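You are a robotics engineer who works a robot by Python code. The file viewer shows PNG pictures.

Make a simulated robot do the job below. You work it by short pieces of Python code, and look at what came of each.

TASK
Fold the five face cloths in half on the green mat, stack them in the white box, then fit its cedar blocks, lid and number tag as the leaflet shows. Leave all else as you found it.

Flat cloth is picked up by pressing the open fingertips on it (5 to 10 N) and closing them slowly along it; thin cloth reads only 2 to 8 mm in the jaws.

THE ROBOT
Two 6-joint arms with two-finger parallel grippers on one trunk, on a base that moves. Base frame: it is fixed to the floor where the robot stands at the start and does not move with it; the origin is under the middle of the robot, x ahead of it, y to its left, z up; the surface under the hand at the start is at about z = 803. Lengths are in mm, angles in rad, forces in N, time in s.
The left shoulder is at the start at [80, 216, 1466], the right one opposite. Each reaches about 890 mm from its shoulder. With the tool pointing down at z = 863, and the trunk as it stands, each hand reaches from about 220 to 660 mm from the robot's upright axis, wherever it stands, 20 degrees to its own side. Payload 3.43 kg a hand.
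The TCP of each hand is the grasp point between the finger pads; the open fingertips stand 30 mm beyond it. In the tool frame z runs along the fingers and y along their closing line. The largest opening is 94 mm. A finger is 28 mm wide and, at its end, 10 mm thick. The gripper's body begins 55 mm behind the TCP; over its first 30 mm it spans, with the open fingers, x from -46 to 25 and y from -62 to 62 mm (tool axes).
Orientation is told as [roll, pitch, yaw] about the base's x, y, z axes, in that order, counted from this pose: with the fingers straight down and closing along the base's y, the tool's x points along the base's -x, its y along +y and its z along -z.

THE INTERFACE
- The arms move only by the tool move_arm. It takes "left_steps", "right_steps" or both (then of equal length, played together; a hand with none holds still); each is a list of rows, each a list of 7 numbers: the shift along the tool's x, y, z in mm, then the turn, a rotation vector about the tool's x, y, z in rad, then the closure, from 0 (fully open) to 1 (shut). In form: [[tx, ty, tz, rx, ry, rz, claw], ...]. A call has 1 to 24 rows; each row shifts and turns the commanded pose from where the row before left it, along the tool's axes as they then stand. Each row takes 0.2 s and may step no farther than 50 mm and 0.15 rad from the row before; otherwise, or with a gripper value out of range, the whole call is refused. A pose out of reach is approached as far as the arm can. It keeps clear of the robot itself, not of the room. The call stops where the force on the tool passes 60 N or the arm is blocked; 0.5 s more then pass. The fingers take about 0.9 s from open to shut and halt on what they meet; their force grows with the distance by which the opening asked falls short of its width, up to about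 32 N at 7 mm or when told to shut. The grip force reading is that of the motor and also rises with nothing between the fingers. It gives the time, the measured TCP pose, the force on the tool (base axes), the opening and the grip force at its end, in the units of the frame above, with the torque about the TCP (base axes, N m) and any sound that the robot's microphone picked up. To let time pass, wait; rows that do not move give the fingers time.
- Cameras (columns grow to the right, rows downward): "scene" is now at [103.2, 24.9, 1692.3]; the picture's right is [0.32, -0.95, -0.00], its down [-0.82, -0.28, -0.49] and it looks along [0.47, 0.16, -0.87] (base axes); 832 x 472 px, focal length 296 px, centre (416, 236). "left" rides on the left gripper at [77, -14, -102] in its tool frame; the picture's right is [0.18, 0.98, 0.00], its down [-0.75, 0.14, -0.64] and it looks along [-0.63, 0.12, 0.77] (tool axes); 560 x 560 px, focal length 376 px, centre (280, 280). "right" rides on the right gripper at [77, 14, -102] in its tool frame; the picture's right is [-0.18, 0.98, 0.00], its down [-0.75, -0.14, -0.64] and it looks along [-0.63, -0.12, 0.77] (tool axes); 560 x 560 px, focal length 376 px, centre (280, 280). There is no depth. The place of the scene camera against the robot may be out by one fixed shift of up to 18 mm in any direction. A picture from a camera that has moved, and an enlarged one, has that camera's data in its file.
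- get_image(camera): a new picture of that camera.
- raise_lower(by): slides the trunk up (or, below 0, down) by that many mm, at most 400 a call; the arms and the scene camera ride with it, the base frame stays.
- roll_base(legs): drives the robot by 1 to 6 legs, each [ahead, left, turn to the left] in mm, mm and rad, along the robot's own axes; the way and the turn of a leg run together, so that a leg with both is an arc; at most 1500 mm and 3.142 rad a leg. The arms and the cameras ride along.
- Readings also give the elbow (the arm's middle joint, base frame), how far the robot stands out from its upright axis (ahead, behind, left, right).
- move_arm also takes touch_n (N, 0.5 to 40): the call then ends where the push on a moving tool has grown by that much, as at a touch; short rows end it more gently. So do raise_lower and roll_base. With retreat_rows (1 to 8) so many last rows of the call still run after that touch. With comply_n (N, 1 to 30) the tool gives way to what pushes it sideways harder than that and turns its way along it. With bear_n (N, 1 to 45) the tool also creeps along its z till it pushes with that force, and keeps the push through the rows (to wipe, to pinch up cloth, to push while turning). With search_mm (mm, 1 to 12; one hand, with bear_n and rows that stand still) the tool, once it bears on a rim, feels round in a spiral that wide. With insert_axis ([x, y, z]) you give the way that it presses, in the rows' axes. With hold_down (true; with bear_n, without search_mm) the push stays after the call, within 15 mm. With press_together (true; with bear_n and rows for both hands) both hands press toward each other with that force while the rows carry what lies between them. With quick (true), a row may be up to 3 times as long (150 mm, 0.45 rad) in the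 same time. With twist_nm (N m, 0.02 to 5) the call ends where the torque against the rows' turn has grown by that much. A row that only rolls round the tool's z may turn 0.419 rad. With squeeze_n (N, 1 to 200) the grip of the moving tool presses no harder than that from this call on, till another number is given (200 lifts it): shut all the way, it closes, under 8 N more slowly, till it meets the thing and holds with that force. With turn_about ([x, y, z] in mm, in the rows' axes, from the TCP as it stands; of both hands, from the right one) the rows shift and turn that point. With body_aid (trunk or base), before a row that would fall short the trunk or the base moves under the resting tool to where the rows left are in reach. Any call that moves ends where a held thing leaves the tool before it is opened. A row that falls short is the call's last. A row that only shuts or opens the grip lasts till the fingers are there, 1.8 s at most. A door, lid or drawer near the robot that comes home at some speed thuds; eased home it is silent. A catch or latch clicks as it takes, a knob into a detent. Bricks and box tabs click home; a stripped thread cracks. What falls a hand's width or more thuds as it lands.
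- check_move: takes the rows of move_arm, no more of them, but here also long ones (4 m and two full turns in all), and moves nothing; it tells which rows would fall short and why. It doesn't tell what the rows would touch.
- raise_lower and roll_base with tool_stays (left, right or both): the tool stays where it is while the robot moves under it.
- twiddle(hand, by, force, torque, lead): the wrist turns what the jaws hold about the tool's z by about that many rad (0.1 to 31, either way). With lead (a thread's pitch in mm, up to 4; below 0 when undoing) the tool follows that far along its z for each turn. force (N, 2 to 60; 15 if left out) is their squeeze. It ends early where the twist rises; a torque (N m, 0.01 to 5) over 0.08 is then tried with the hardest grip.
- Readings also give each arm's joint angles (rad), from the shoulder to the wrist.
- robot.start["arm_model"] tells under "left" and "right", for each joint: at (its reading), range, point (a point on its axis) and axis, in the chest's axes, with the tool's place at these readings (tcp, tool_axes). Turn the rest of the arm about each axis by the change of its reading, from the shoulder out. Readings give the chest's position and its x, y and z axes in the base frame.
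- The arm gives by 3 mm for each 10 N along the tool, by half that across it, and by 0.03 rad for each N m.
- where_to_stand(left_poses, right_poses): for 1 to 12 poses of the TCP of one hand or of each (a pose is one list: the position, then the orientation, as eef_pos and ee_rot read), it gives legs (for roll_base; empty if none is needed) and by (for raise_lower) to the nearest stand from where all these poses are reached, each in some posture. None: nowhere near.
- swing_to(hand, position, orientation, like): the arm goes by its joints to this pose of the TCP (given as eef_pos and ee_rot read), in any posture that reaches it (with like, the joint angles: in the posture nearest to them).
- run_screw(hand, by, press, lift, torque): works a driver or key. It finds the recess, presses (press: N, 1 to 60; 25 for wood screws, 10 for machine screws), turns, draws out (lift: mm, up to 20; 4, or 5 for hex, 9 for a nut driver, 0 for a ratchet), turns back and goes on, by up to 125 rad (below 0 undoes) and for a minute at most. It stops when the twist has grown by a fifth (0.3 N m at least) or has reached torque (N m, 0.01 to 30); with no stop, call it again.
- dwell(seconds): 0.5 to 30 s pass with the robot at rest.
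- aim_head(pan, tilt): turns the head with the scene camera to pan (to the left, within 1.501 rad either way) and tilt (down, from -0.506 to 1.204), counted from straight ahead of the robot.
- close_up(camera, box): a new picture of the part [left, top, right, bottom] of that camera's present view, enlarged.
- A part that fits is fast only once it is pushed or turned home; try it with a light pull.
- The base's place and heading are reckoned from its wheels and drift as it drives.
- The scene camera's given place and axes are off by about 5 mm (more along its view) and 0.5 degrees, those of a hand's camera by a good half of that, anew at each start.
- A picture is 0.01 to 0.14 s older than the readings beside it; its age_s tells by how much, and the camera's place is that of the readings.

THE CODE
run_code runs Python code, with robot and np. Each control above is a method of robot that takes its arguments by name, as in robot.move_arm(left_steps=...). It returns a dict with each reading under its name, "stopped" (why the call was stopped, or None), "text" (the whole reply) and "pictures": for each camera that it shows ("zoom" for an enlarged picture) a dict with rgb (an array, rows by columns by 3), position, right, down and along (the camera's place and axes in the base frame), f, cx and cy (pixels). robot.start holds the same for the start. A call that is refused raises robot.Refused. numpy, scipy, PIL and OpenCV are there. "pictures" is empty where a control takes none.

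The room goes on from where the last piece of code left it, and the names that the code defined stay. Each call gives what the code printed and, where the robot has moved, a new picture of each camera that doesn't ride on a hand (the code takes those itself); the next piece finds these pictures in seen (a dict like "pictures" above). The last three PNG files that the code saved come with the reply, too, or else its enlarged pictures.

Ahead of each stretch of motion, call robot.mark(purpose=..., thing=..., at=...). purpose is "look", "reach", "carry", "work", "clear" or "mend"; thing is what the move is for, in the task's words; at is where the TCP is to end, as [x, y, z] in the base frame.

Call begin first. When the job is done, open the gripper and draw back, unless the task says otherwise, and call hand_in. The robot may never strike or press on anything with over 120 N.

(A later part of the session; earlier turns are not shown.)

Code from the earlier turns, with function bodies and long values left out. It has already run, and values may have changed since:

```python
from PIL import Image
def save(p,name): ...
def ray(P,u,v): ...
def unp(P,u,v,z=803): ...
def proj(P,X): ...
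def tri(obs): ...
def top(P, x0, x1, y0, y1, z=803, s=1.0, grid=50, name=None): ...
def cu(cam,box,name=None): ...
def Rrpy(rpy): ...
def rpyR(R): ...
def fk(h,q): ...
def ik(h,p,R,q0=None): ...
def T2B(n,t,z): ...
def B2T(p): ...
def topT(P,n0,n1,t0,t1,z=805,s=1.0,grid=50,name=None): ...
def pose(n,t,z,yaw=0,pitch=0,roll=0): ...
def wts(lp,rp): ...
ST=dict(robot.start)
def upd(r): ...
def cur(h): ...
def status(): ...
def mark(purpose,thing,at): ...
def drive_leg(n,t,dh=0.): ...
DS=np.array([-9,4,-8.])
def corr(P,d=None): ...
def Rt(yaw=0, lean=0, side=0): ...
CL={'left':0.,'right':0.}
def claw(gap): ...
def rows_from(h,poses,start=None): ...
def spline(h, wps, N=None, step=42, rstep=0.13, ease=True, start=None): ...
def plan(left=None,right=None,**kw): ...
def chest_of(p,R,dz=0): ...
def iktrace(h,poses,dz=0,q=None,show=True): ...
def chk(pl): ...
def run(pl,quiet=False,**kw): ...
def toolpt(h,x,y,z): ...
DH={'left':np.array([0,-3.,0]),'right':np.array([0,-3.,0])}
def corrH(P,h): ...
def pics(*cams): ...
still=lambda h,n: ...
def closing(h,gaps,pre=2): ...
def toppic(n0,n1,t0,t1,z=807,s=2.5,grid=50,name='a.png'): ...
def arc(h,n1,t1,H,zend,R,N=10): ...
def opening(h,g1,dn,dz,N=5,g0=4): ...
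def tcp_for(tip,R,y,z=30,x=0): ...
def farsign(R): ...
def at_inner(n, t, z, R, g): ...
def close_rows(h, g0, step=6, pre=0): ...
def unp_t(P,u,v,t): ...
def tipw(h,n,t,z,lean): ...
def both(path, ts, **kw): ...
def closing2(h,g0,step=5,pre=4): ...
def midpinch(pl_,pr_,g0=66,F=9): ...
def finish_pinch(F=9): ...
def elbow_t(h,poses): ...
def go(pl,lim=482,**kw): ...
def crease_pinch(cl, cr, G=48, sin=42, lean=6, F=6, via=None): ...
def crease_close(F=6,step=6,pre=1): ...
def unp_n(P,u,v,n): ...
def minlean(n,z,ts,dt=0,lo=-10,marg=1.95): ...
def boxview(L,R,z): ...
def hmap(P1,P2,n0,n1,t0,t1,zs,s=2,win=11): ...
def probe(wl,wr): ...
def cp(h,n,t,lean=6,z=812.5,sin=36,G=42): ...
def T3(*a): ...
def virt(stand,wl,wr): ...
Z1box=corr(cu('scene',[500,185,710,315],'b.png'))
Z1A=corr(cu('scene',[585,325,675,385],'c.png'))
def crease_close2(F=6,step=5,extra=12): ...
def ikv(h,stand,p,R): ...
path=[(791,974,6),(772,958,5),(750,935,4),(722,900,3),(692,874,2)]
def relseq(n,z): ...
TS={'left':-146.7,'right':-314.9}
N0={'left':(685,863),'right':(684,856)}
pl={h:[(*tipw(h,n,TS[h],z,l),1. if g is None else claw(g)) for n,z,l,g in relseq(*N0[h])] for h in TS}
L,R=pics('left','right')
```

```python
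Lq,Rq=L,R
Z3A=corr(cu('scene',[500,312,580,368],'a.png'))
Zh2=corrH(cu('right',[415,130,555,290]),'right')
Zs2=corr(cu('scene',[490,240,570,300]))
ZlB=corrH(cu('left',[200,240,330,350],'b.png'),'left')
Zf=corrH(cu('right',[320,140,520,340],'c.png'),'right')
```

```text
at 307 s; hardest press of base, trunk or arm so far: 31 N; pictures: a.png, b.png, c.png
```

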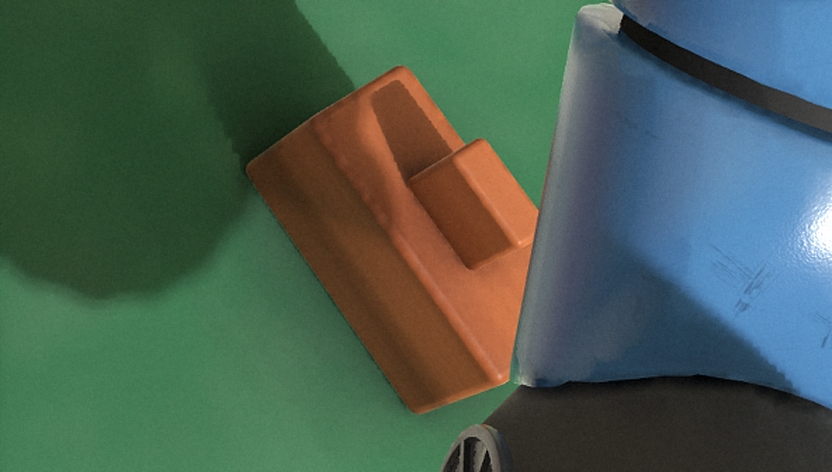

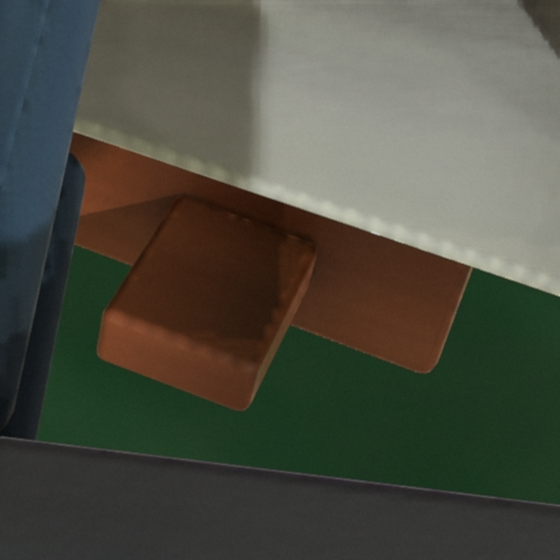

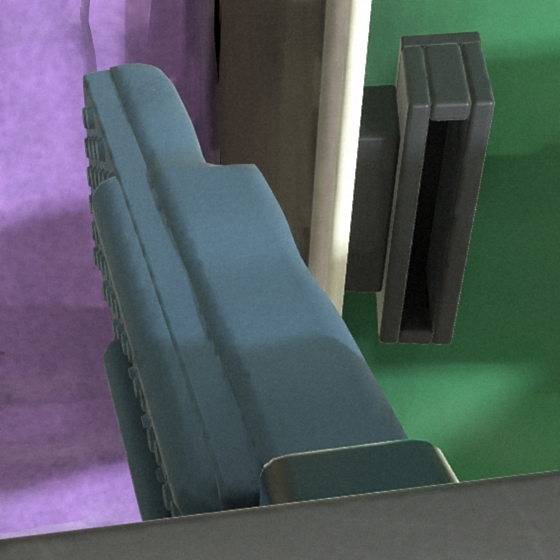

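```python
def T3(*a):
    X,e=tri(list(a)); return B2T(X).round(1),np.round(np.abs(e).max(),1)
for nm,a,b in[('top far R',(383,73),(402,65)),('top far L',(305,130),(311,116)),('top near L',(518,388),(501,384)),('bot far L',(190,166),(245,170)),('bot near L',(380,406),(414,417)),
              ('tab far R',(508,151),(482,137)),('tab far L',(484,172),(455,157)),('tab near L',(556,261),(516,250)),('tab base far L',(408,190),(408,181)),('tab base near L',(479,275),(470,270))]:
    print(nm,*T3((Z1A,*a),(Z3A,*b)))
for P,pts in((Z1A,[(190,166),(380,406)]),(Z3A,[(245,170),(414,417)])):
    print([B2T(unp(P,u,v,804)).round(1) for u,v in pts])
# finger outline on the plane x=+14 of the tool
p,Rr=cur('right')
def to_tool(P,u,v,x,h='right'):
    p,Rr=cur(h); o,d=ray(P,u,v); o=Rr.T@(B2T(o)-p); d=Rr.T@B2T(d); s=(x-o[0])/d[0]; return (o+s*d).round(1)
for nm,u,v in[('tip inner',84,74),('tip outer',160,66),('step in',205,164),('step out',256,164),('mid out',310,275),('low out',365,360),('end out',408,438),('pad inner',100,180),('inner low',170,515),('carriage a',262,462),('carriage b',435,440)]:
    print(nm,[to_tool(Zf,u,v,x) for x in(10,14)])
```

```text
top far R [ 494.8 -298.   874.4] 0.6
top far L [ 470.1 -274.9  876.2] 4.1
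top near L [ 417.3 -336.2  870.1] 2.2
bot far L [ 470.  -276.   811.1] 0.6
bot near L [ 416.4 -335.2  808. ] 0.2
tab far R [ 468.6 -309.6  911.2] 1.2
tab far L [ 461.1 -303.7  910.2] 2.0
tab near L [ 442.3 -321.8  910.2] 0.8
tab base far L [ 461.1 -302.9  877.4] 2.1
tab base near L [ 443.1 -322.4  876.7] 1.0
[array([ 472.2, -279.7,  804. ]), array([ 417.4, -337.5,  804. ])]
[array([ 472.3, -277.8,  804. ]), array([ 417.4, -336.5,  804. ])]
tip inner [array([10. , 27.4, 45.6]), array([14. , 26.5, 36.8])]
tip outer [array([10. , 38. , 43.9]), array([14. , 36.4, 35.2])]
step in [array([10. , 37.7, 14.6]), array([14. , 36.1,  7.6])]
step out [array([10. , 43.2, 12.6]), array([14. , 41.3,  5.8])]
mid out [array([ 10. ,  42.4, -11. ]), array([ 14. ,  40.6, -16.4])]
low out [array([ 10. ,  43.1, -25.2]), array([ 14. ,  41.2, -29.8])]
end out [array([ 10. ,  43.1, -35.8]), array([ 14. ,  41.1, -39.7])]
pad inner [array([10. , 25. , 14.8]), array([14. , 24.2,  7.9])]
inner low [array([ 10. ,  22.3, -41.1]), array([ 14. ,  21.6, -44.7])]
carriage a [array([ 10. ,  30.9, -36.4]), array([ 14. ,  29.7, -40.3])]
carriage b [array([ 10. ,  45. , -36.5]), array([ 14. ,  43. , -40.3])]
at 307 s; hardest press of base, trunk or arm so far: 31 N; pictures: none, as the robot has not moved
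```

```python
def height(P,base,top,z0=803.5):
    b=unp(P,*base,z0); o,d=ray(P,*top)
    s=np.dot(b[:2]-o[:2],d[:2])/np.dot(d[:2],d[:2]); X=o+s*d
    return B2T(b).round(1),B2T(X).round(1)
print(height(Z1A,(190,166),(305,130)),height(Z1A,(380,406),(518,388)))
print(height(Z3A,(245,170),(311,116)),height(Z3A,(414,417),(501,384)))
for P,a,b in[(Z1A,(408,190),(484,172)),(Z1A,(479,275),(556,261)),(Z3A,(408,181),(455,157)),(Z3A,(470,270),(516,250))]: print(height(P,a,b,866))
for z in(864,868):
    print(z,[B2T(unp(Z1A,u,v,z))[:2].round(1).tolist() for u,v in[(383,73),(305,130),(518,388),(600,326)]],[B2T(unp(Z3A,u,v,z))[:2].round(1).tolist() for u,v in[(402,65),(311,116),(501,384)]])
for z in(896,900):
    print(z,[B2T(unp(Z1A,u,v,z))[:2].round(1).tolist() for u,v in[(508,151),(484,172),(556,261),(584,239)]],[B2T(unp(Z3A,u,v,z))[:2].round(1).tolist() for u,v in[(482,137),(455,157),(516,250)]])
# pockets
print('divider/far wall',unp_n(Z1box,572,196,810),'cross wall at right wall',unp_t(Z1box,633,304,-417),'cross at divider',)
Zp=corrH(cu('right',[100,0,470,130],'a.png'),'right')
```

```text
(array([ 472.4, -279.9,  803.5]), array([ 472.4, -279.9,  867.1])) (array([ 417.6, -337.8,  803.5]), array([ 417.5, -337.8,  867.5]))
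(array([ 472.5, -278. ,  803.5]), array([ 473.6, -276.7,  869.5])) (array([ 417.5, -336.6,  803.5]), array([ 418.1, -336.3,  869.7]))
(array([ 464.7, -309.7,  866. ]), array([ 464.3, -309.9,  900.2]))
(array([ 446.4, -329.1,  866. ]), array([ 446.1, -329.2,  898.8]))
(array([ 465.4, -306.5,  866. ]), array([ 464.9, -306.9,  900.3]))
(array([ 446.5, -326. ,  866. ]), array([ 446.3, -326.2,  897.9]))
864 [[498.8, -304.1], [473.5, -281.6], [418.6, -340.1], [443.8, -363.2]] [[498.8, -301.2], [475.4, -278.2], [419.5, -338.3]]
868 [[497.2, -301.7], [472.0, -279.4], [417.4, -337.5], [442.5, -360.5]] [[497.3, -300.0], [474.1, -277.1], [418.5, -336.9]]
896 [[474.3, -319.2], [466.0, -312.5], [447.2, -331.1], [455.9, -338.8]] [[474.3, -314.8], [466.4, -308.4], [446.9, -326.9]]
900 [[472.7, -316.7], [464.4, -310.0], [445.7, -328.5], [454.5, -336.2]] [[472.9, -313.4], [465.0, -307.1], [445.7, -325.5]]
divider/far wall [ 810.  -376.1  848.7] cross wall at right wall [ 725.9  -417.    846.96] cross at divider
at 307 s; hardest press of base, trunk or arm so far: 31 N; pictures: a.png
```

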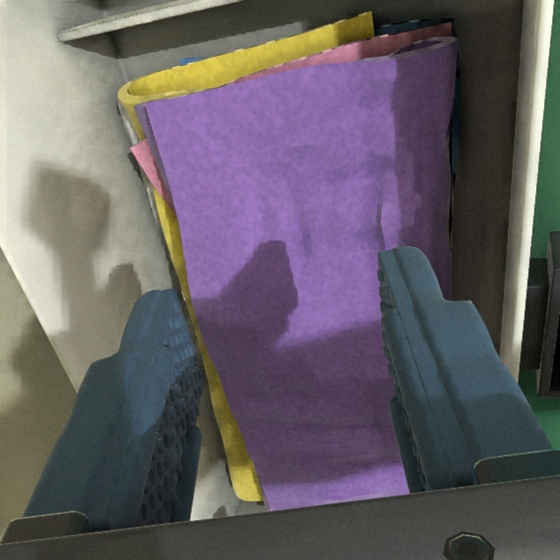

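```python
mark('reach','cedar block',(458,-318.6,901))
upd(robot.raise_lower(by=50)); 
pl=plan(left=[((610,-20,1045),Rt(75,17),claw(48)),((500,150,1010),Rt(60,12),claw(48))],
        right=[((560,-317,1010),Rt(115,12),claw(46)),((458,-318.6,946),Rt(137,0),claw(44))],step=40,rstep=.11)
print(len(pl['left'])); go(pl); status()
R=pics('right')[0]; ZrA=corrH(cu('right',[130,40,430,340],'a.png'),'right')
```

```text
10
left [ 499.4  150.1 1010.7] [-10.8  -6.3  60.6] F [-0.2  0.8  0.3] gap 48.4 gf 0.1 q [ 0.16 -0.22  0.    2.37  0.04 -1.93  0.91]
right [ 457.7 -317.3  946.3] [  0.2  -0.1 137. ] F [1.7 1.8 0.3] gap 45.1 gf 0.0 q [-0.01 -0.29  0.    2.22 -0.   -1.94 -2.38]
t 310.8 base [ 134. -103.] 0.003 chest z 1430.5 stopped None
at 311 s; hardest press of base, trunk or arm so far: 31 N; pictures: scene, right.png, a.png
```

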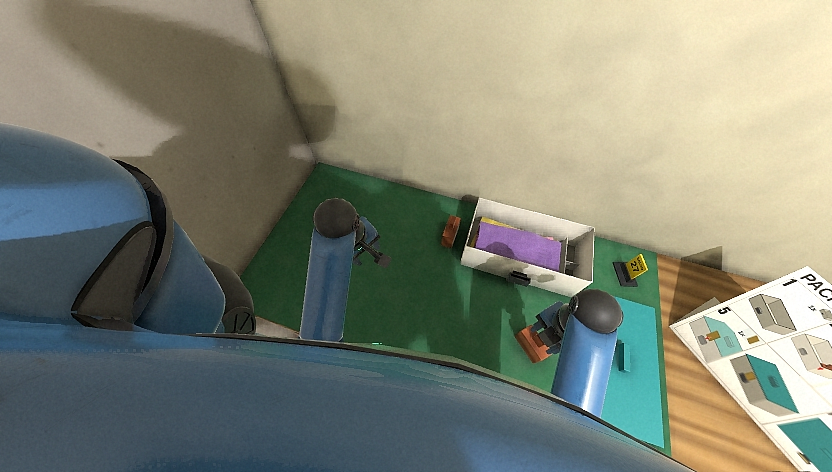

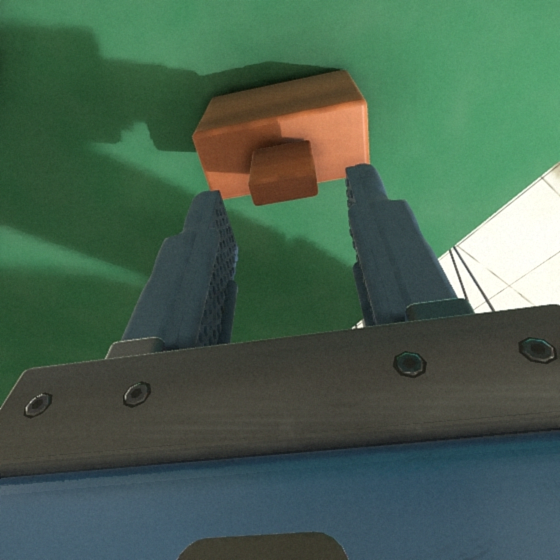

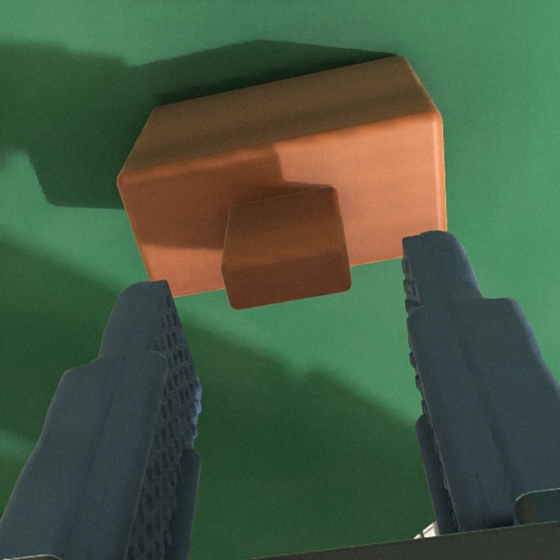

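```python
def tl(P,u,v,z,h='right'):
    p,Rr=cur(h); X=B2T(unp(P,u,v,z)); return (Rr.T@(X-p)).round(1),X[:2].round(1)
for nm,u,v,z in[('bot L',153,107,804),('bot R',404,55,804),('top L',117,178,867),('top R',442,113,867),('top back a',175,297,867),('top back b',402,258,867),('tab back L',233,310,899),('tab back R',352,290,899),('tab base L',230,205,867.5),('tab base R',335,184,867.5)]:
    print(nm,*tl(ZrA,u,v,z))
print(height(ZrA,(153,107),(117,178)),height(ZrA,(404,55),(442,113)))
Z4box=corr(cu('scene',[440,185,660,310],'a.png')); Z4B=corr(cu('scene',[415,205,495,260],'b.png')); Z4tag=corr(cu('scene',[595,240,675,295],'c.png'))
Z4lid=corr(cu('scene',[570,285,700,460]))
```

```text
bot L [ 25.  -40.5 142.1] [ 503.1 -304.9]
bot R [ 24.9  40.  142.4] [ 448.1 -363.6]
top L [ 24.2 -41.2  79.1] [ 503.1 -303.8]
top R [24.3 40.5 79.4] [ 447.5 -363.6]
top back a [-10.8 -36.1  79.2] [ 474.1 -283.7]
top back b [-11.1  28.2  79.4] [ 430.  -330.5]
tab back L [ -1.1 -15.2  47.3] [ 467.1 -305.5]
tab back R [-1.2 13.2 47.3] [ 447.6 -326.2]
tab base L [ 12.2 -14.5  78.7] [ 476.2 -315.1]
tab base R [12.5 13.  78.8] [ 457.7 -335.4]
(array([ 503.1, -304.8,  803.5]), array([ 503.2, -304.8,  869.3])) (array([ 448. , -363.6,  803.5]), array([ 447.9, -363.7,  868.3]))
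at 311 s; hardest press of base, trunk or arm so far: 31 N; pictures: a.png, b.png, c.png
```

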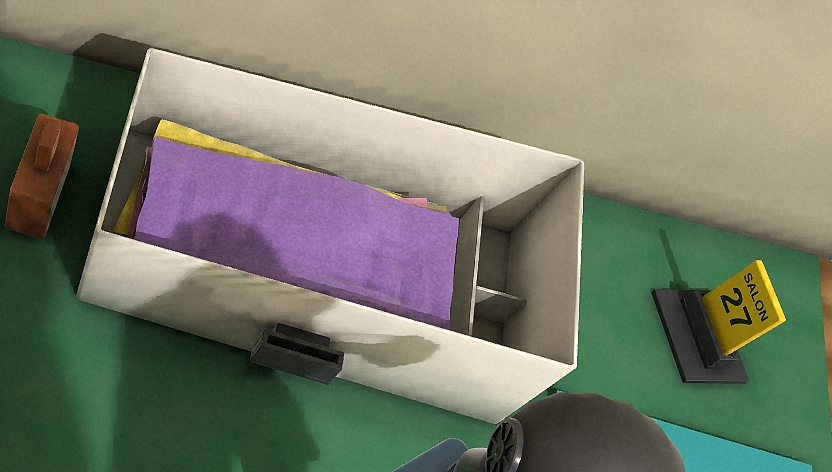

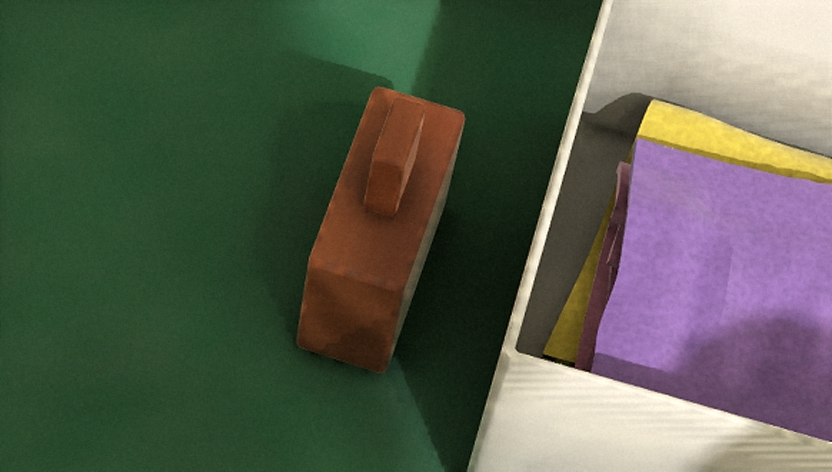

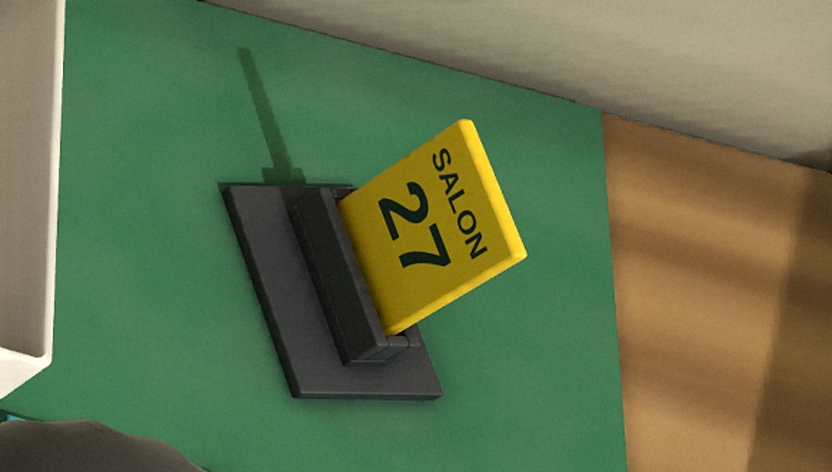

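```python
print(DH,DS)
p,Rr=cur('right'); g=p+Rr@np.array([2.0,-0.6,0]); g[2]=902.5
pl=plan(right=[(g,Rt(137,0),claw(40))],step=20)
pl['right']+=[(g,Rt(137,0),1.)]
go(pl); status()
ZgA=corrH(cu('right',[130,40,430,340],'a.png'),'right')
```

```text
{'left': array([ 0., -3.,  0.]), 'right': array([ 0., -3.,  0.])} [-9.  4. -8.]
left [ 499.1  149.8 1010.8] [-10.8  -6.3  60.7] F [-0.  -0.3 -0.6] gap 48.4 gf 0.1 q [ 0.16 -0.22  0.    2.37  0.03 -1.93  0.91]
right [ 460.  -318.3  902.4] [ -0.1   0.1 137. ] F [ 1.6  0.8 -0.5] gap 27.5 gf 32.0 q [-0.   -0.3   0.    2.1   0.   -1.79 -2.39]
t 312.5 base [ 134. -103.] 0.003 chest z 1430.5 stopped None
at 313 s; hardest press of base, trunk or arm so far: 31 N; pictures: scene, a.png
```

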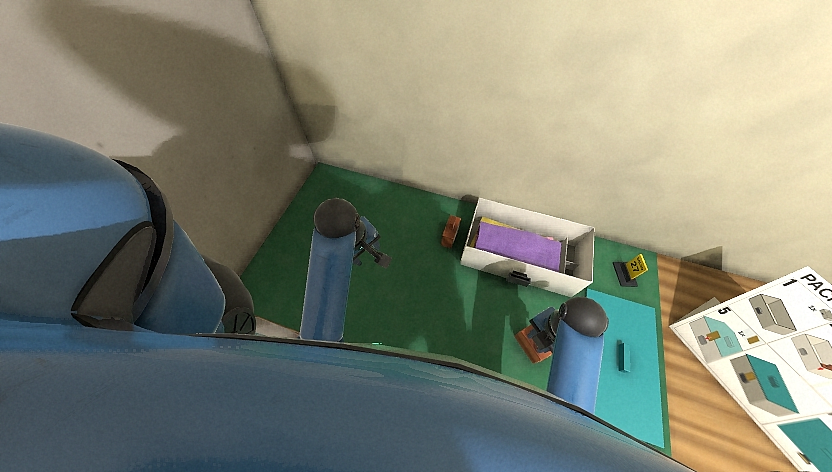

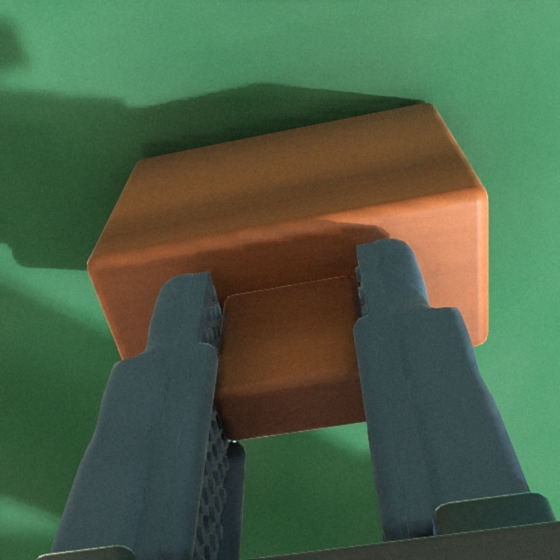

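```python
for nm,u,v,z in[('bot L',138,160,804),('bot R',432,101,804),('top L',86,263,868),('top R',488,189,868),('top back R',488,345,868),('tab back L',232,440,900),('tab back R',366,422,900),('tab base L',226,297,868),('tab base R',352,275,868)]:
    print(nm,*tl(ZgA,u,v,z))
print(height(ZgA,(138,160),(86,263)),height(ZgA,(432,101),(488,189)))
print(T3((ZrA,117,178),(ZgA,86,263)),T3((ZrA,442,113),(ZgA,488,189)),T3((ZrA,153,107),(ZgA,138,160)),T3((ZrA,404,55),(ZgA,432,101)))
for nm,u,v in[('rim FL',149,47),('rim FR',584,160),('rim NR',576,367),('rim NL',99,231)]: print(nm,B2T(unp(Z4box,u,v,924)).round(1))
print('bottoms',[B2T(unp(Z4box,u,v,803.5)).round(1) for u,v in[(78,299),(500,425)]], height(Z4box,(78,299),(99,231)),height(Z4box,(500,425),(576,367)))
for nm,u,v in[('div far',482,197),('div near',472,333),('cross at div',478,288),('cross at wall',527,299)]: print(nm,[B2T(unp(Z4box,u,v,z)).round(1) for z in(846,850)])
for nn,z in[(690,1030),(690,1010),(680,990),(680,970)]:
    for l in range(0,20,2):
        q,e=ik('right',*chest_of(np.array([nn,-360,z]),Rt(90,l)),np.array(ST['right_joint angles']))
        if e<.5 and q[5]>-1.98: print(nn,z,l); break
```

```text
bot L [ 22.  -39.4  98.5] [ 503.2 -304.5]
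bot R [22.1 41.1 98.4] [ 448.4 -363.4]
top L [ 21.9 -40.3  34.5] [ 503.6 -303.7]
top R [22.  41.3 34.4] [ 448.  -363.5]
top back R [-13.5  41.3  34.3] [ 422.  -339.3]
tab back L [ -4.5 -13.8   2.4] [ 466.1 -305.1]
tab back R [-4.9 11.8  2.4] [ 448.4 -323.6]
tab base L [  9.  -13.7  34.4] [ 476.  -314.4]
tab base R [ 9.1 13.4 34.4] [ 457.6 -334.2]
(array([ 503.2, -304.3,  803.5]), array([ 503.6, -304.2,  868.9])) (array([ 448.2, -363.4,  803.5]), array([ 448.2, -363.5,  868.3]))
(array([ 503.5, -305.3,  870.8]), np.float64(1.2)) (array([ 447.6, -363.5,  867. ]), np.float64(0.5)) (array([ 503.3, -306.6,  809.7]), np.float64(0.4)) (array([ 447.4, -363.3,  801. ]), np.float64(0.5))
rim FL [810.8 -79.7 924. ]
rim FR [ 813.3 -416.4  924. ]
rim NR [ 638.  -418.1  924. ]
rim NL [634.5 -82.5 924. ]
bottoms [array([634.4, -82.9, 803.5]), array([ 637. , -421.3,  803.5])] (array([634.4, -82.9, 803.5]), array([634.4, -82.5, 924.1])) (array([ 637. , -421.3,  803.5]), array([ 639. , -418.9,  922.4]))
div far [array([ 811.5, -374.9,  846. ]), array([ 808.6, -373.4,  850. ])]
div near [array([ 684.9, -377.8,  846. ]), array([ 682.6, -376.3,  850. ])]
cross at div [array([ 725.6, -378.9,  846. ]), array([ 723.1, -377.4,  850. ])]
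cross at wall [array([ 728.3, -416.1,  846. ]), array([ 725.8, -414.4,  850. ])]
690 1030 8
690 1010 4
680 990 0
680 970 0
at 313 s; hardest press of base, trunk or arm so far: 31 N; pictures: none, as the robot has not moved
```

```python
mark('carry','cedar block',(681,-394,905))
pl=plan(right=[((461,-318,932),Rt(137,0),1.),((510,-328,1008),Rt(115,13),1.),((585,-348,1042),Rt(97,15),1.),((672,-364,1037),Rt(90.5,10),1.)],step=34,rstep=.1)
print(len(pl['right'])); go(pl); status()
R=pics('right')[0]; ZpA=corrH(cu('right',[100,0,440,300],'a.png'),'right')
```

```text
13
left [ 499.3  149.8 1010.7] [-10.8  -6.3  60.7] F [-2.3 -0.2  0.6] gap 48.4 gf 0.0 q [ 0.16 -0.22  0.    2.37  0.03 -1.93  0.91]
right [ 672.1 -364.6 1035.9] [-10.3  -0.1  90.6] F [ 1.2  1.7 -2. ] gap 27.5 gf 32.1 q [ 0.11  0.28  0.    1.87  0.02 -1.98 -1.68]
t 316.1 base [ 134. -103.] 0.003 chest z 1430.5 stopped None
at 316 s; hardest press of base, trunk or arm so far: 31 N; pictures: scene, right.png, a.png
```

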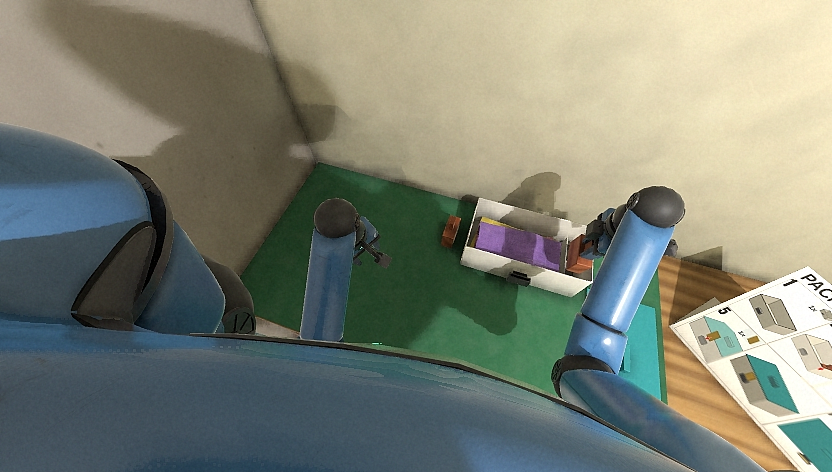

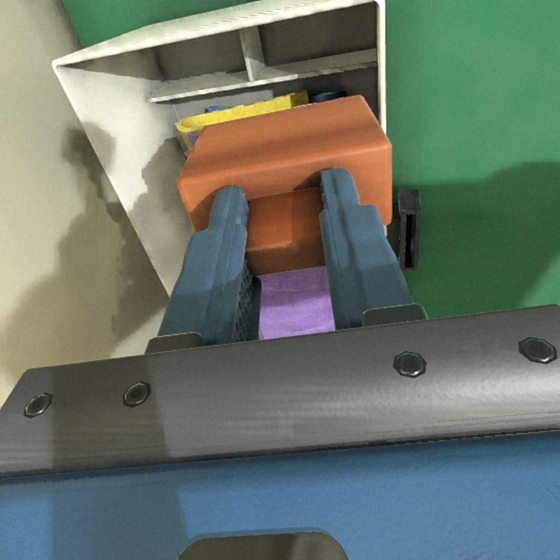

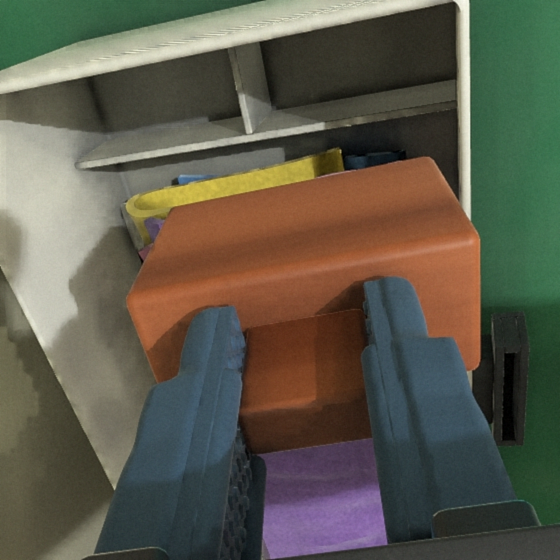

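```python
Zn=corrH(cu('right',[230,0,400,120],'a.png'),'right'); Zfar=corrH(cu('right',[40,10,280,130],'b.png'),'right')
print(Zn['rgb'].shape,Zfar['rgb'].shape)
def orth(P,n0,n1,t0,t1,z,s,name,grid=10): return topT(P,n0,n1,t0,t1,z,s,grid,name)
a=topT(Zn,620,740,-430,-360,z=849,s=6,grid=10); b=topT(Zn,620,740,-430,-360,z=924,s=6,grid=10)
Image.fromarray(np.hstack([a,b])).save('c.png')
```

```text
(560, 560, 3) (560, 560, 3)
at 316 s; hardest press of base, trunk or arm so far: 31 N; pictures: a.png, b.png, c.png
```

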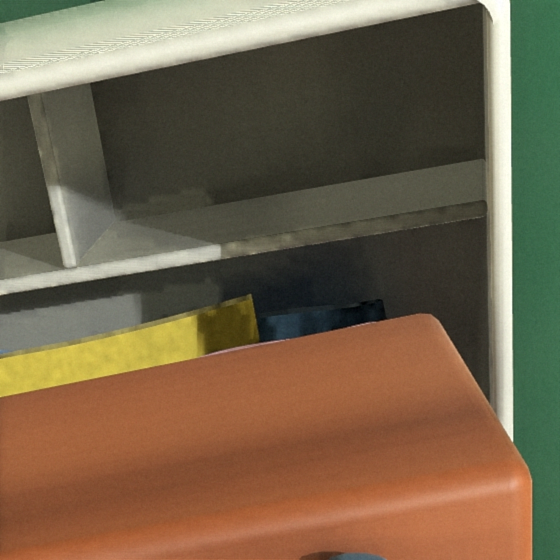

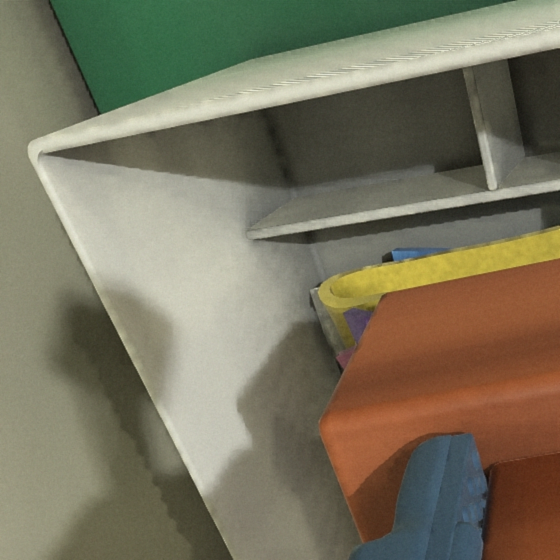

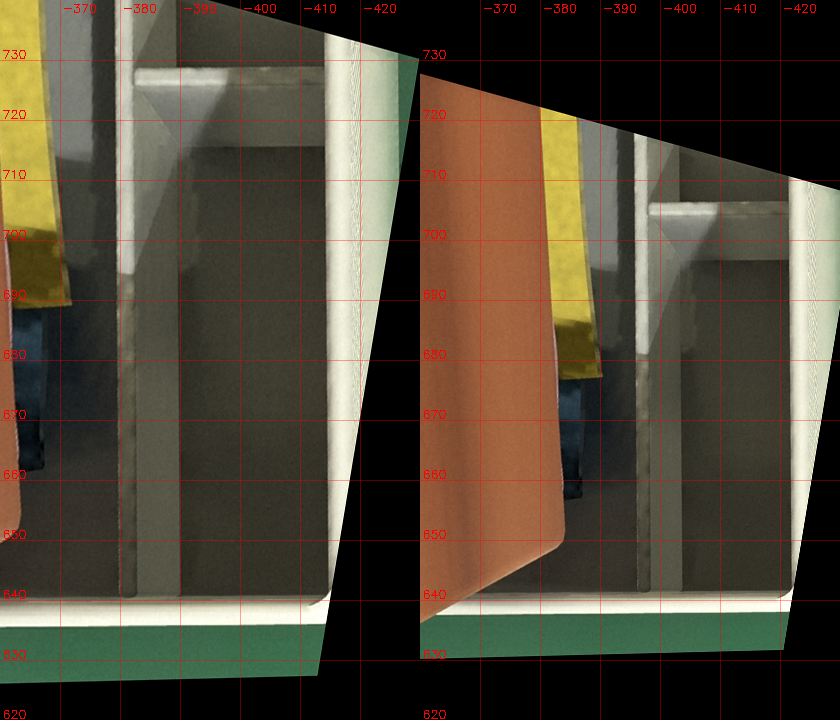

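```python
pl=plan(right=[((688,-384,1003),Rt(90.45,3.5),1.),((689,-393,976),Rt(90.45,0),1.),((684.1,-397.4,955),Rt(90.45,0),1.)],step=20,rstep=.06)
print(len(pl['right'])); go(pl); status()
R=pics('right')[0]; Zs=corr(cu('scene',[540,225,620,295],'b.png'))
a=topT(R,620,750,-440,-360,z=924,s=5,grid=10); b=topT(R,620,750,-440,-360,z=849,s=5,grid=10)
Image.fromarray(np.hstack([a,b])).save('c.png')
```

```text
6
left [ 499.2  149.9 1010.7] [-10.8  -6.3  60.7] F [ 0.   0.8 -0.3] gap 48.4 gf 0.1 q [ 0.16 -0.22  0.    2.37  0.03 -1.93  0.91]
right [ 683.7 -397.   955.6] [ 0.3  0.1 90.6] F [ 1.3  1.3 -0.7] gap 27.5 gf 32.0 q [ 0.16  0.36  0.    1.51 -0.   -1.87 -1.74]
t 318.4 base [ 134. -103.] 0.003 chest z 1430.5 stopped None
at 318 s; hardest press of base, trunk or arm so far: 31 N; pictures: scene, right.png, b.png, c.png
```

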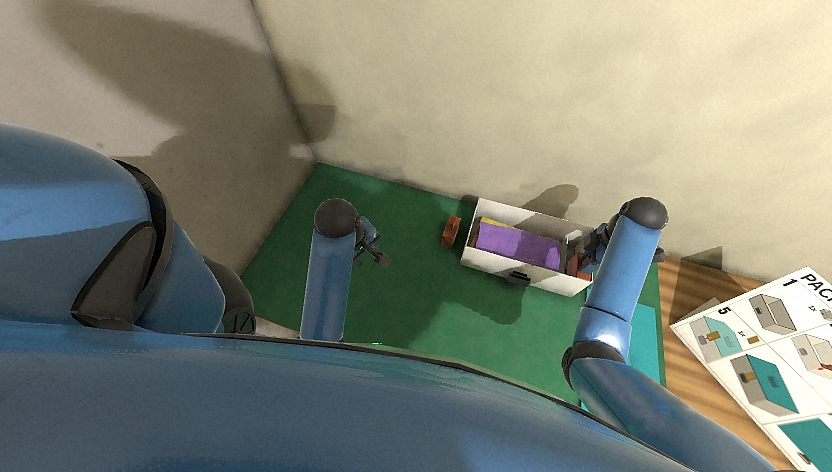

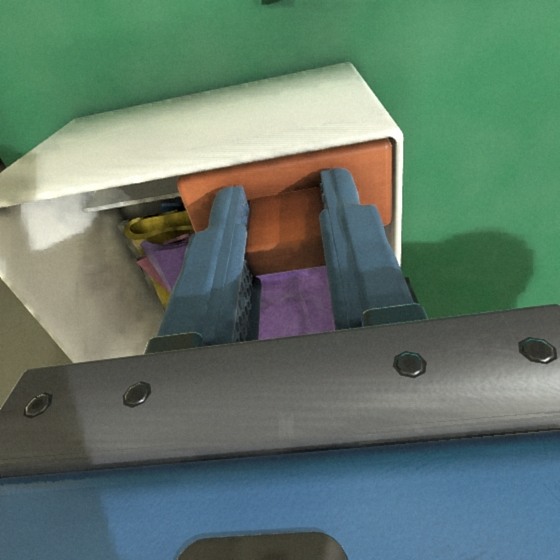

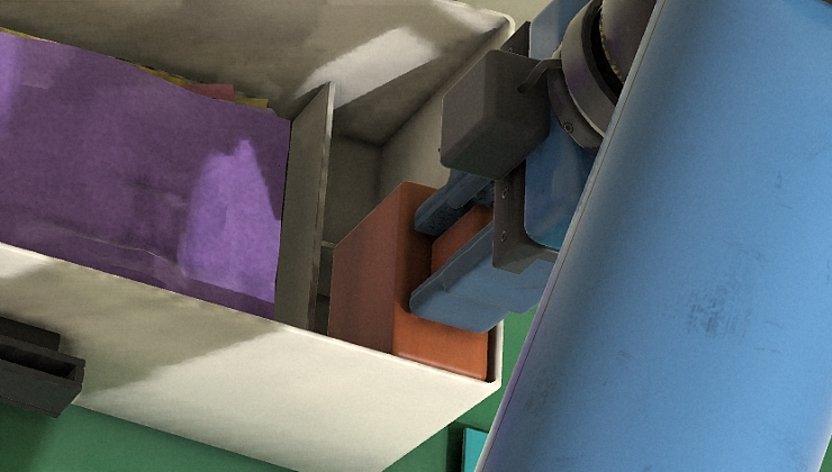

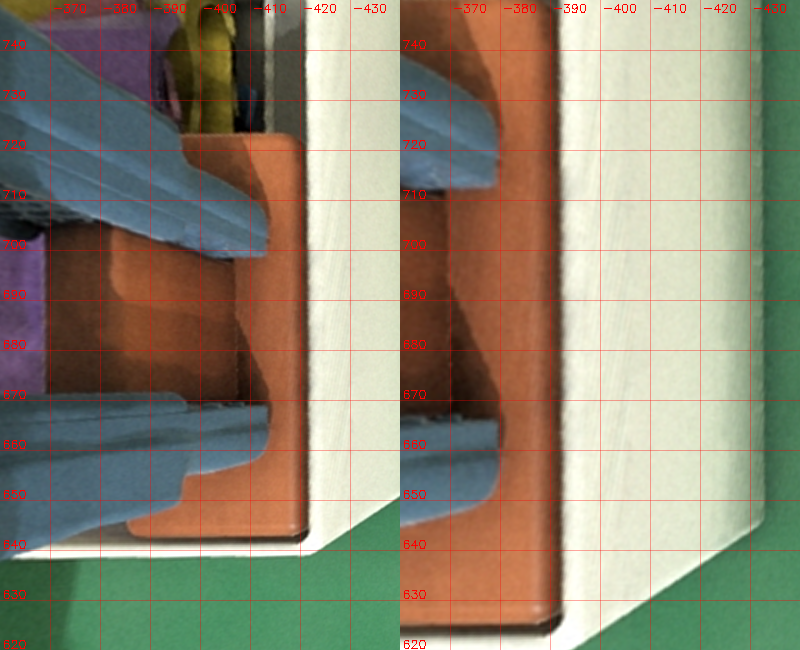

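```python
rows=[[0,0,5,0,0,0,1.]]*11
r=upd(robot.move_arm(right_steps=rows,touch_n=8)); print(r['text'].split('\n')[0:3]); status()
R=pics('right')[0]; Zs=corr(cu('scene',[540,225,620,295],'b.png'))
```

```text
['t: 321.4', 'left_eef_pos: [393.0, 342.0, 1010.7]', 'left_ee_rot: [-0.188, -0.11, 1.484]']
left [ 498.9  150.  1010.7] [-10.8  -6.3  60.7] F [-1.3  2.5  0.2] gap 48.4 gf 0.2 q [ 0.16 -0.22  0.    2.37  0.03 -1.93  0.91]
right [ 683.6 -397.3  906.6] [ 0.3  0.1 90.6] F [1.5 1.3 0.4] gap 27.5 gf 32.2 q [ 0.16  0.34  0.    1.38 -0.   -1.72 -1.74]
t 321.4 base [ 134.1 -103. ] 0.003 chest z 1430.4 stopped stopped in row 11 (right hand): the force on the tool changed by as much as was asked; the commanded pose now lies on the row's line, as far along as the tool got
at 321 s; hardest press of base, trunk or arm so far: 31 N; pictures: scene, right.png, b.png
```

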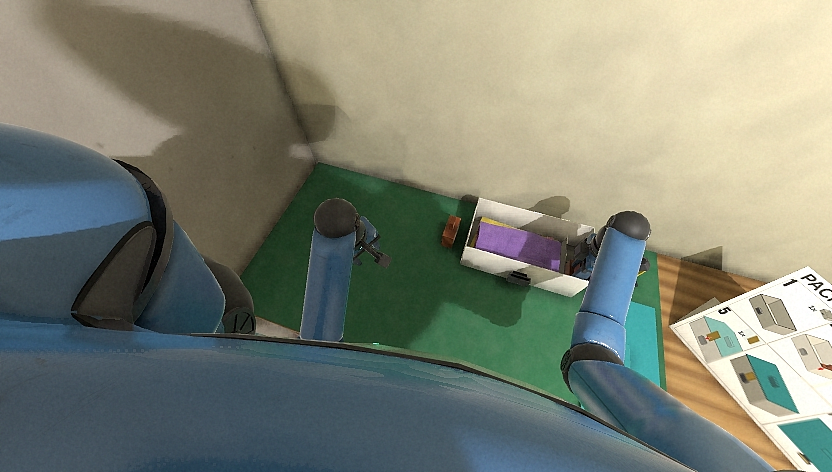

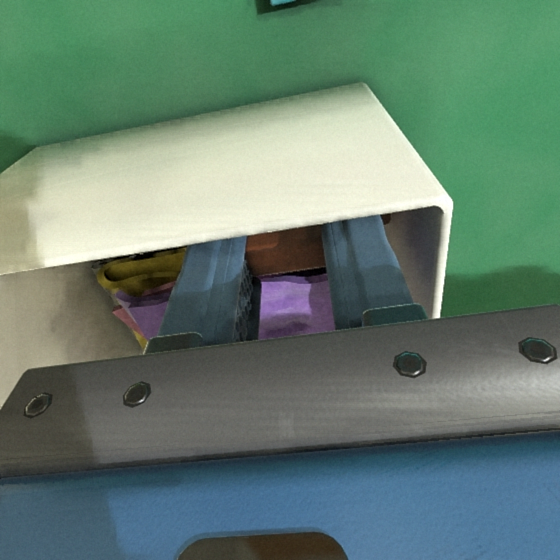

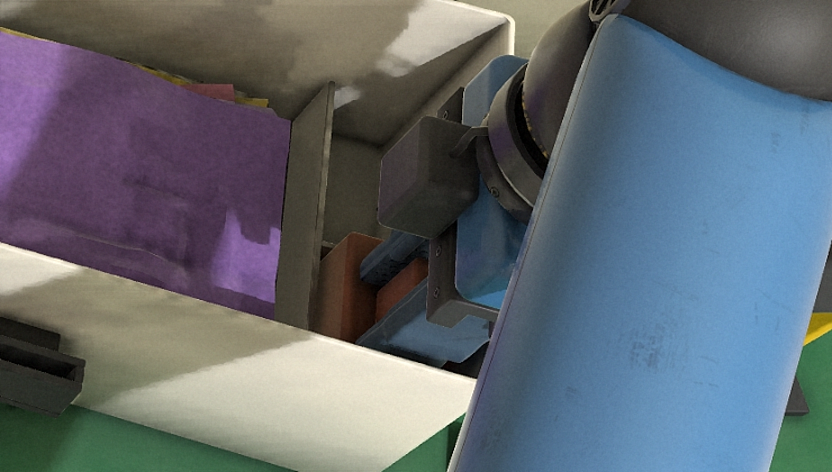

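```python
cs=np.array([B2T(unp(Z4B,u,v,868))[:2] for u,v in[(374,85),(466,110),(406,296),(306,263)]]); print(cs.round(1),cs.mean(0))
d=(cs[0]-cs[3])+(cs[1]-cs[2]); angB=np.degrees(np.arctan2(d[1],d[0])); print(angB)
cB=cs.mean(0)+[2,0]
p,Rr=cur('right')
mark('clear','cedar block',(684,-397,975))
go({'right':[(p,Rr,claw(36))]+spline('right',[((684,-396,945),Rr,claw(36)),((688,-385,975),Rr,claw(38))],step=30)[0:0]})
CL['right']=claw(36)
mark('reach','second cedar block',(cB[0],cB[1],902))
pl=plan(right=[((684,-396,950),Rr,claw(36)),((692,-350,978),Rt(90,0),claw(40)),((708,-130,978),Rt(90+angB,0),claw(44)),((cB[0],cB[1]-12,968),Rt(90+angB,0),claw(44)),((cB[0],cB[1],946),Rt(90+angB,0),claw(44))],step=42)
print(len(pl['right'])); go(pl); status()
R=pics('right')[0]; ZrB=corrH(cu('right',[130,40,430,340],'a.png'),'right')
```

```text
[[758.2  -7.9]
 [758.6 -42.8]
 [675.9 -42.6]
 [677.4  -5.6]] [717.53 -24.73]
-0.8957644181418906
12
left [ 499.2  149.9 1010.7] [-10.8  -6.3  60.7] F [0.  1.5 0.4] gap 48.4 gf 0.1 q [ 0.16 -0.22  0.    2.37  0.03 -1.93  0.91]
right [720.9 -24.5 946.3] [ 0.2  0.  89. ] F [1.8 0.5 1.5] gap 43.6 gf 0.1 q [-0.53  0.72  0.    0.87  0.   -1.59 -1.03]
t 324.9 base [ 134. -103.] 0.003 chest z 1430.5 stopped None
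at 325 s; hardest press of base, trunk or arm so far: 31 N; pictures: scene, right.png, a.png
```

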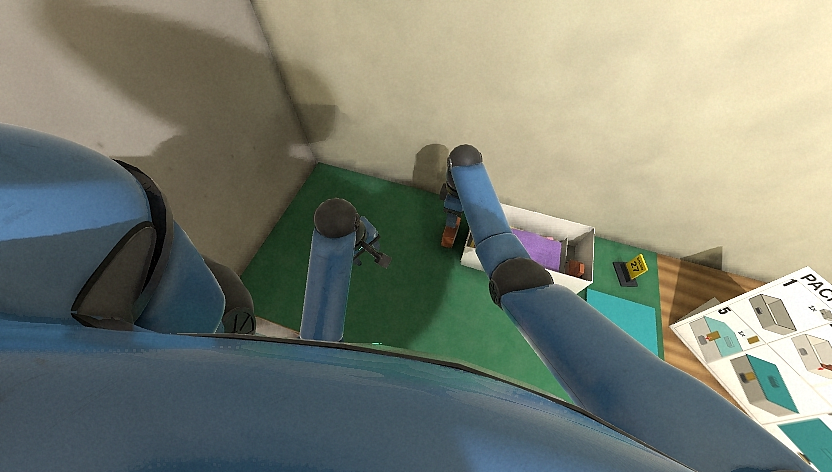

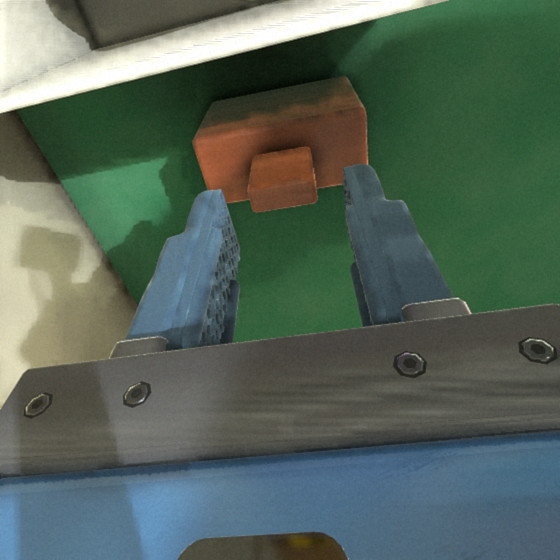

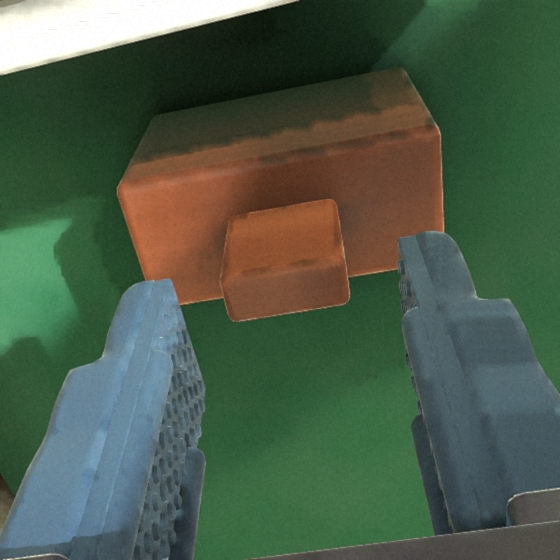

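```python
for nm,u,v,z in[('bot L',155,115,804),('bot R',404,67,804),('top L',116,189,867),('top R',441,128,867),('top back a',180,305,867),('top back b',399,269,867),('tab back L',231,322,899),('tab back R',350,303,899)]:
    print(nm,*tl(ZrB,u,v,z))
```

```text
bot L [ 22.  -40.4 142.2] [760.5 -47.3]
bot R [ 21.   39.9 142.4] [680.2 -44.8]
top L [ 21.1 -42.2  79.2] [762.5 -46.3]
top R [20.4 40.3 79.4] [680.  -44.2]
top back a [-14.  -35.2  79.2] [756.1 -11.2]
top back b [-14.6  27.3  79.4] [693.6  -9.4]
tab back L [ -4.6 -16.2  47.3] [737.1 -20.2]
tab back R [-4.9 12.4 47.3] [708.4 -19.4]
at 325 s; hardest press of base, trunk or arm so far: 31 N; pictures: none, as the robot has not moved
```

```python
p,Rr=cur('right'); g=p+Rr@np.array([-0.7,-1.0,0]); g[2]=902.5
pl=plan(right=[(g,Rt(88.4,0),claw(40))],step=20)
pl['right']+=[(g,Rt(88.4,0),1.)]
go(pl); status()
ZgB=corrH(cu('right',[130,40,430,340],'a.png'),'right')
```

```text
left [ 499.2  149.9 1010.7] [-10.8  -6.3  60.7] F [0.  1.5 0.3] gap 48.4 gf 0.1 q [ 0.16 -0.22  0.    2.37  0.03 -1.93  0.91]
right [721.3 -24.8 901.9] [-0.1 -0.1 88.5] F [1.6 1.3 0.7] gap 27.5 gf 32.0 q [-0.53  0.76  0.    0.65  0.   -1.41 -1.02]
t 326.8 base [ 134. -103.] 0.003 chest z 1430.5 stopped None
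at 327 s; hardest press of base, trunk or arm so far: 31 N; pictures: scene, a.png
```

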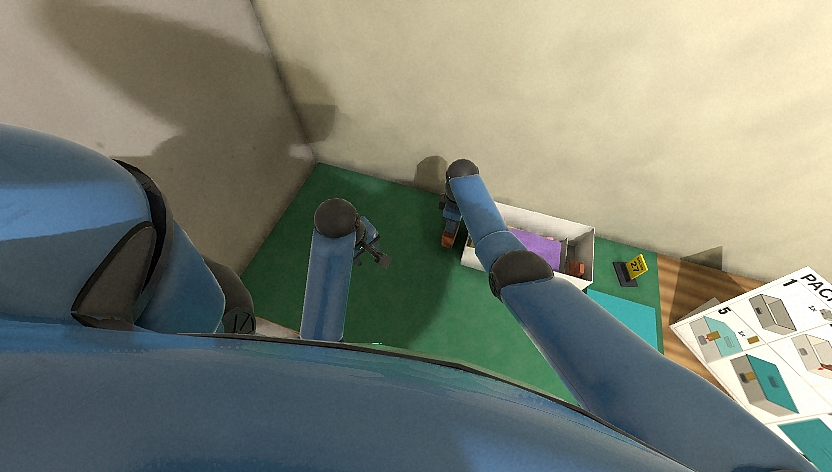

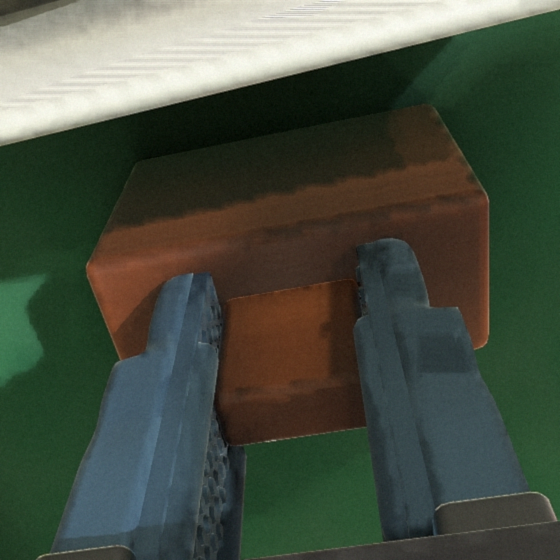

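```python
for nm,u,v,z in[('bot L',136,163,804),('bot R',432,104,804),('top L',85,267,868),('top R',489,193,868),('top back R',489,347,868)]:
    print(nm,*tl(ZgB,u,v,z))
print('far wall inner',B2T(unp(Zfar,42,155,924)).round(1),'div end',B2T(unp(Zfar,250,233,849)).round(1))
mark('carry','second cedar block',(771.5,-397.6,906))
pl=plan(right=[((722,-22,960),Rt(88.5,0),1.),((725,-24,1022),Rt(89,0),1.),((730,-70,1040),Rt(90,2),1.),((752,-300,1038),Rt(90.45,3),1.),((762,-380,1010),Rt(90.45,0),1.),((766,-392,978),Rt(90.45,0),1.),((771.5,-397.4,955),Rt(90.45,0),1.)],step=34,rstep=.06)
print(len(pl['right'])); print(np.array([o[0] for o in pl['right']]).round()); go(pl); status()
R=pics('right')[0]; Zs=corr(cu('scene',[540,205,620,275],'b.png'))
a=topT(R,705,835,-440,-360,z=922,s=5,grid=10,name='c.png')
```

```text
bot L [ 21.  -39.8  97.9] [760.7 -46.7]
bot R [21.1 41.4 97.8] [679.6 -44.6]
top L [ 20.8 -40.4  33.9] [761.2 -46.6]
top R [20.9 41.7 33.8] [679.2 -44.6]
top back R [-14.3  41.8  33.8] [680.   -9.4]
far wall inner [ 813.2 -420.3  924. ] div end [ 811.9 -380.7  849. ]
18
[[ 721.  -23.  921.]
 [ 722.  -22.  953.]
 [ 723.  -22.  987.]
 [ 725.  -24. 1019.]
 [ 727.  -43. 1035.]
 [ 731.  -78. 1040.]
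 [ 734. -109. 1040.]
 [ 737. -141. 1040.]
 [ 740. -173. 1040.]
 [ 743. -206. 1039.]
 [ 746. -238. 1039.]
 [ 749. -270. 1039.]
 [ 752. -301. 1038.]
 [ 756. -334. 1033.]
 [ 760. -366. 1020.]
 [ 763. -385. 1002.]
 [ 768. -394.  970.]
 [ 771. -397.  955.]]
left [ 499.1  149.9 1010.7] [-10.8  -6.3  60.7] F [-0.5  1.3  0.2] gap 48.4 gf 0.1 q [ 0.16 -0.22  0.    2.37  0.03 -1.93  0.91]
right [ 770.9 -397.6  956.1] [-0.2  0.  90.4] F [ 1.8  0.4 -1.1] gap 27.5 gf 31.3 q [ 0.14  0.62  0.    1.08  0.   -1.7  -1.72]
t 331.0 base [ 134. -103.] 0.003 chest z 1430.5 stopped None
at 331 s; hardest press of base, trunk or arm so far: 31 N; pictures: scene, right.png, b.png, c.png
```

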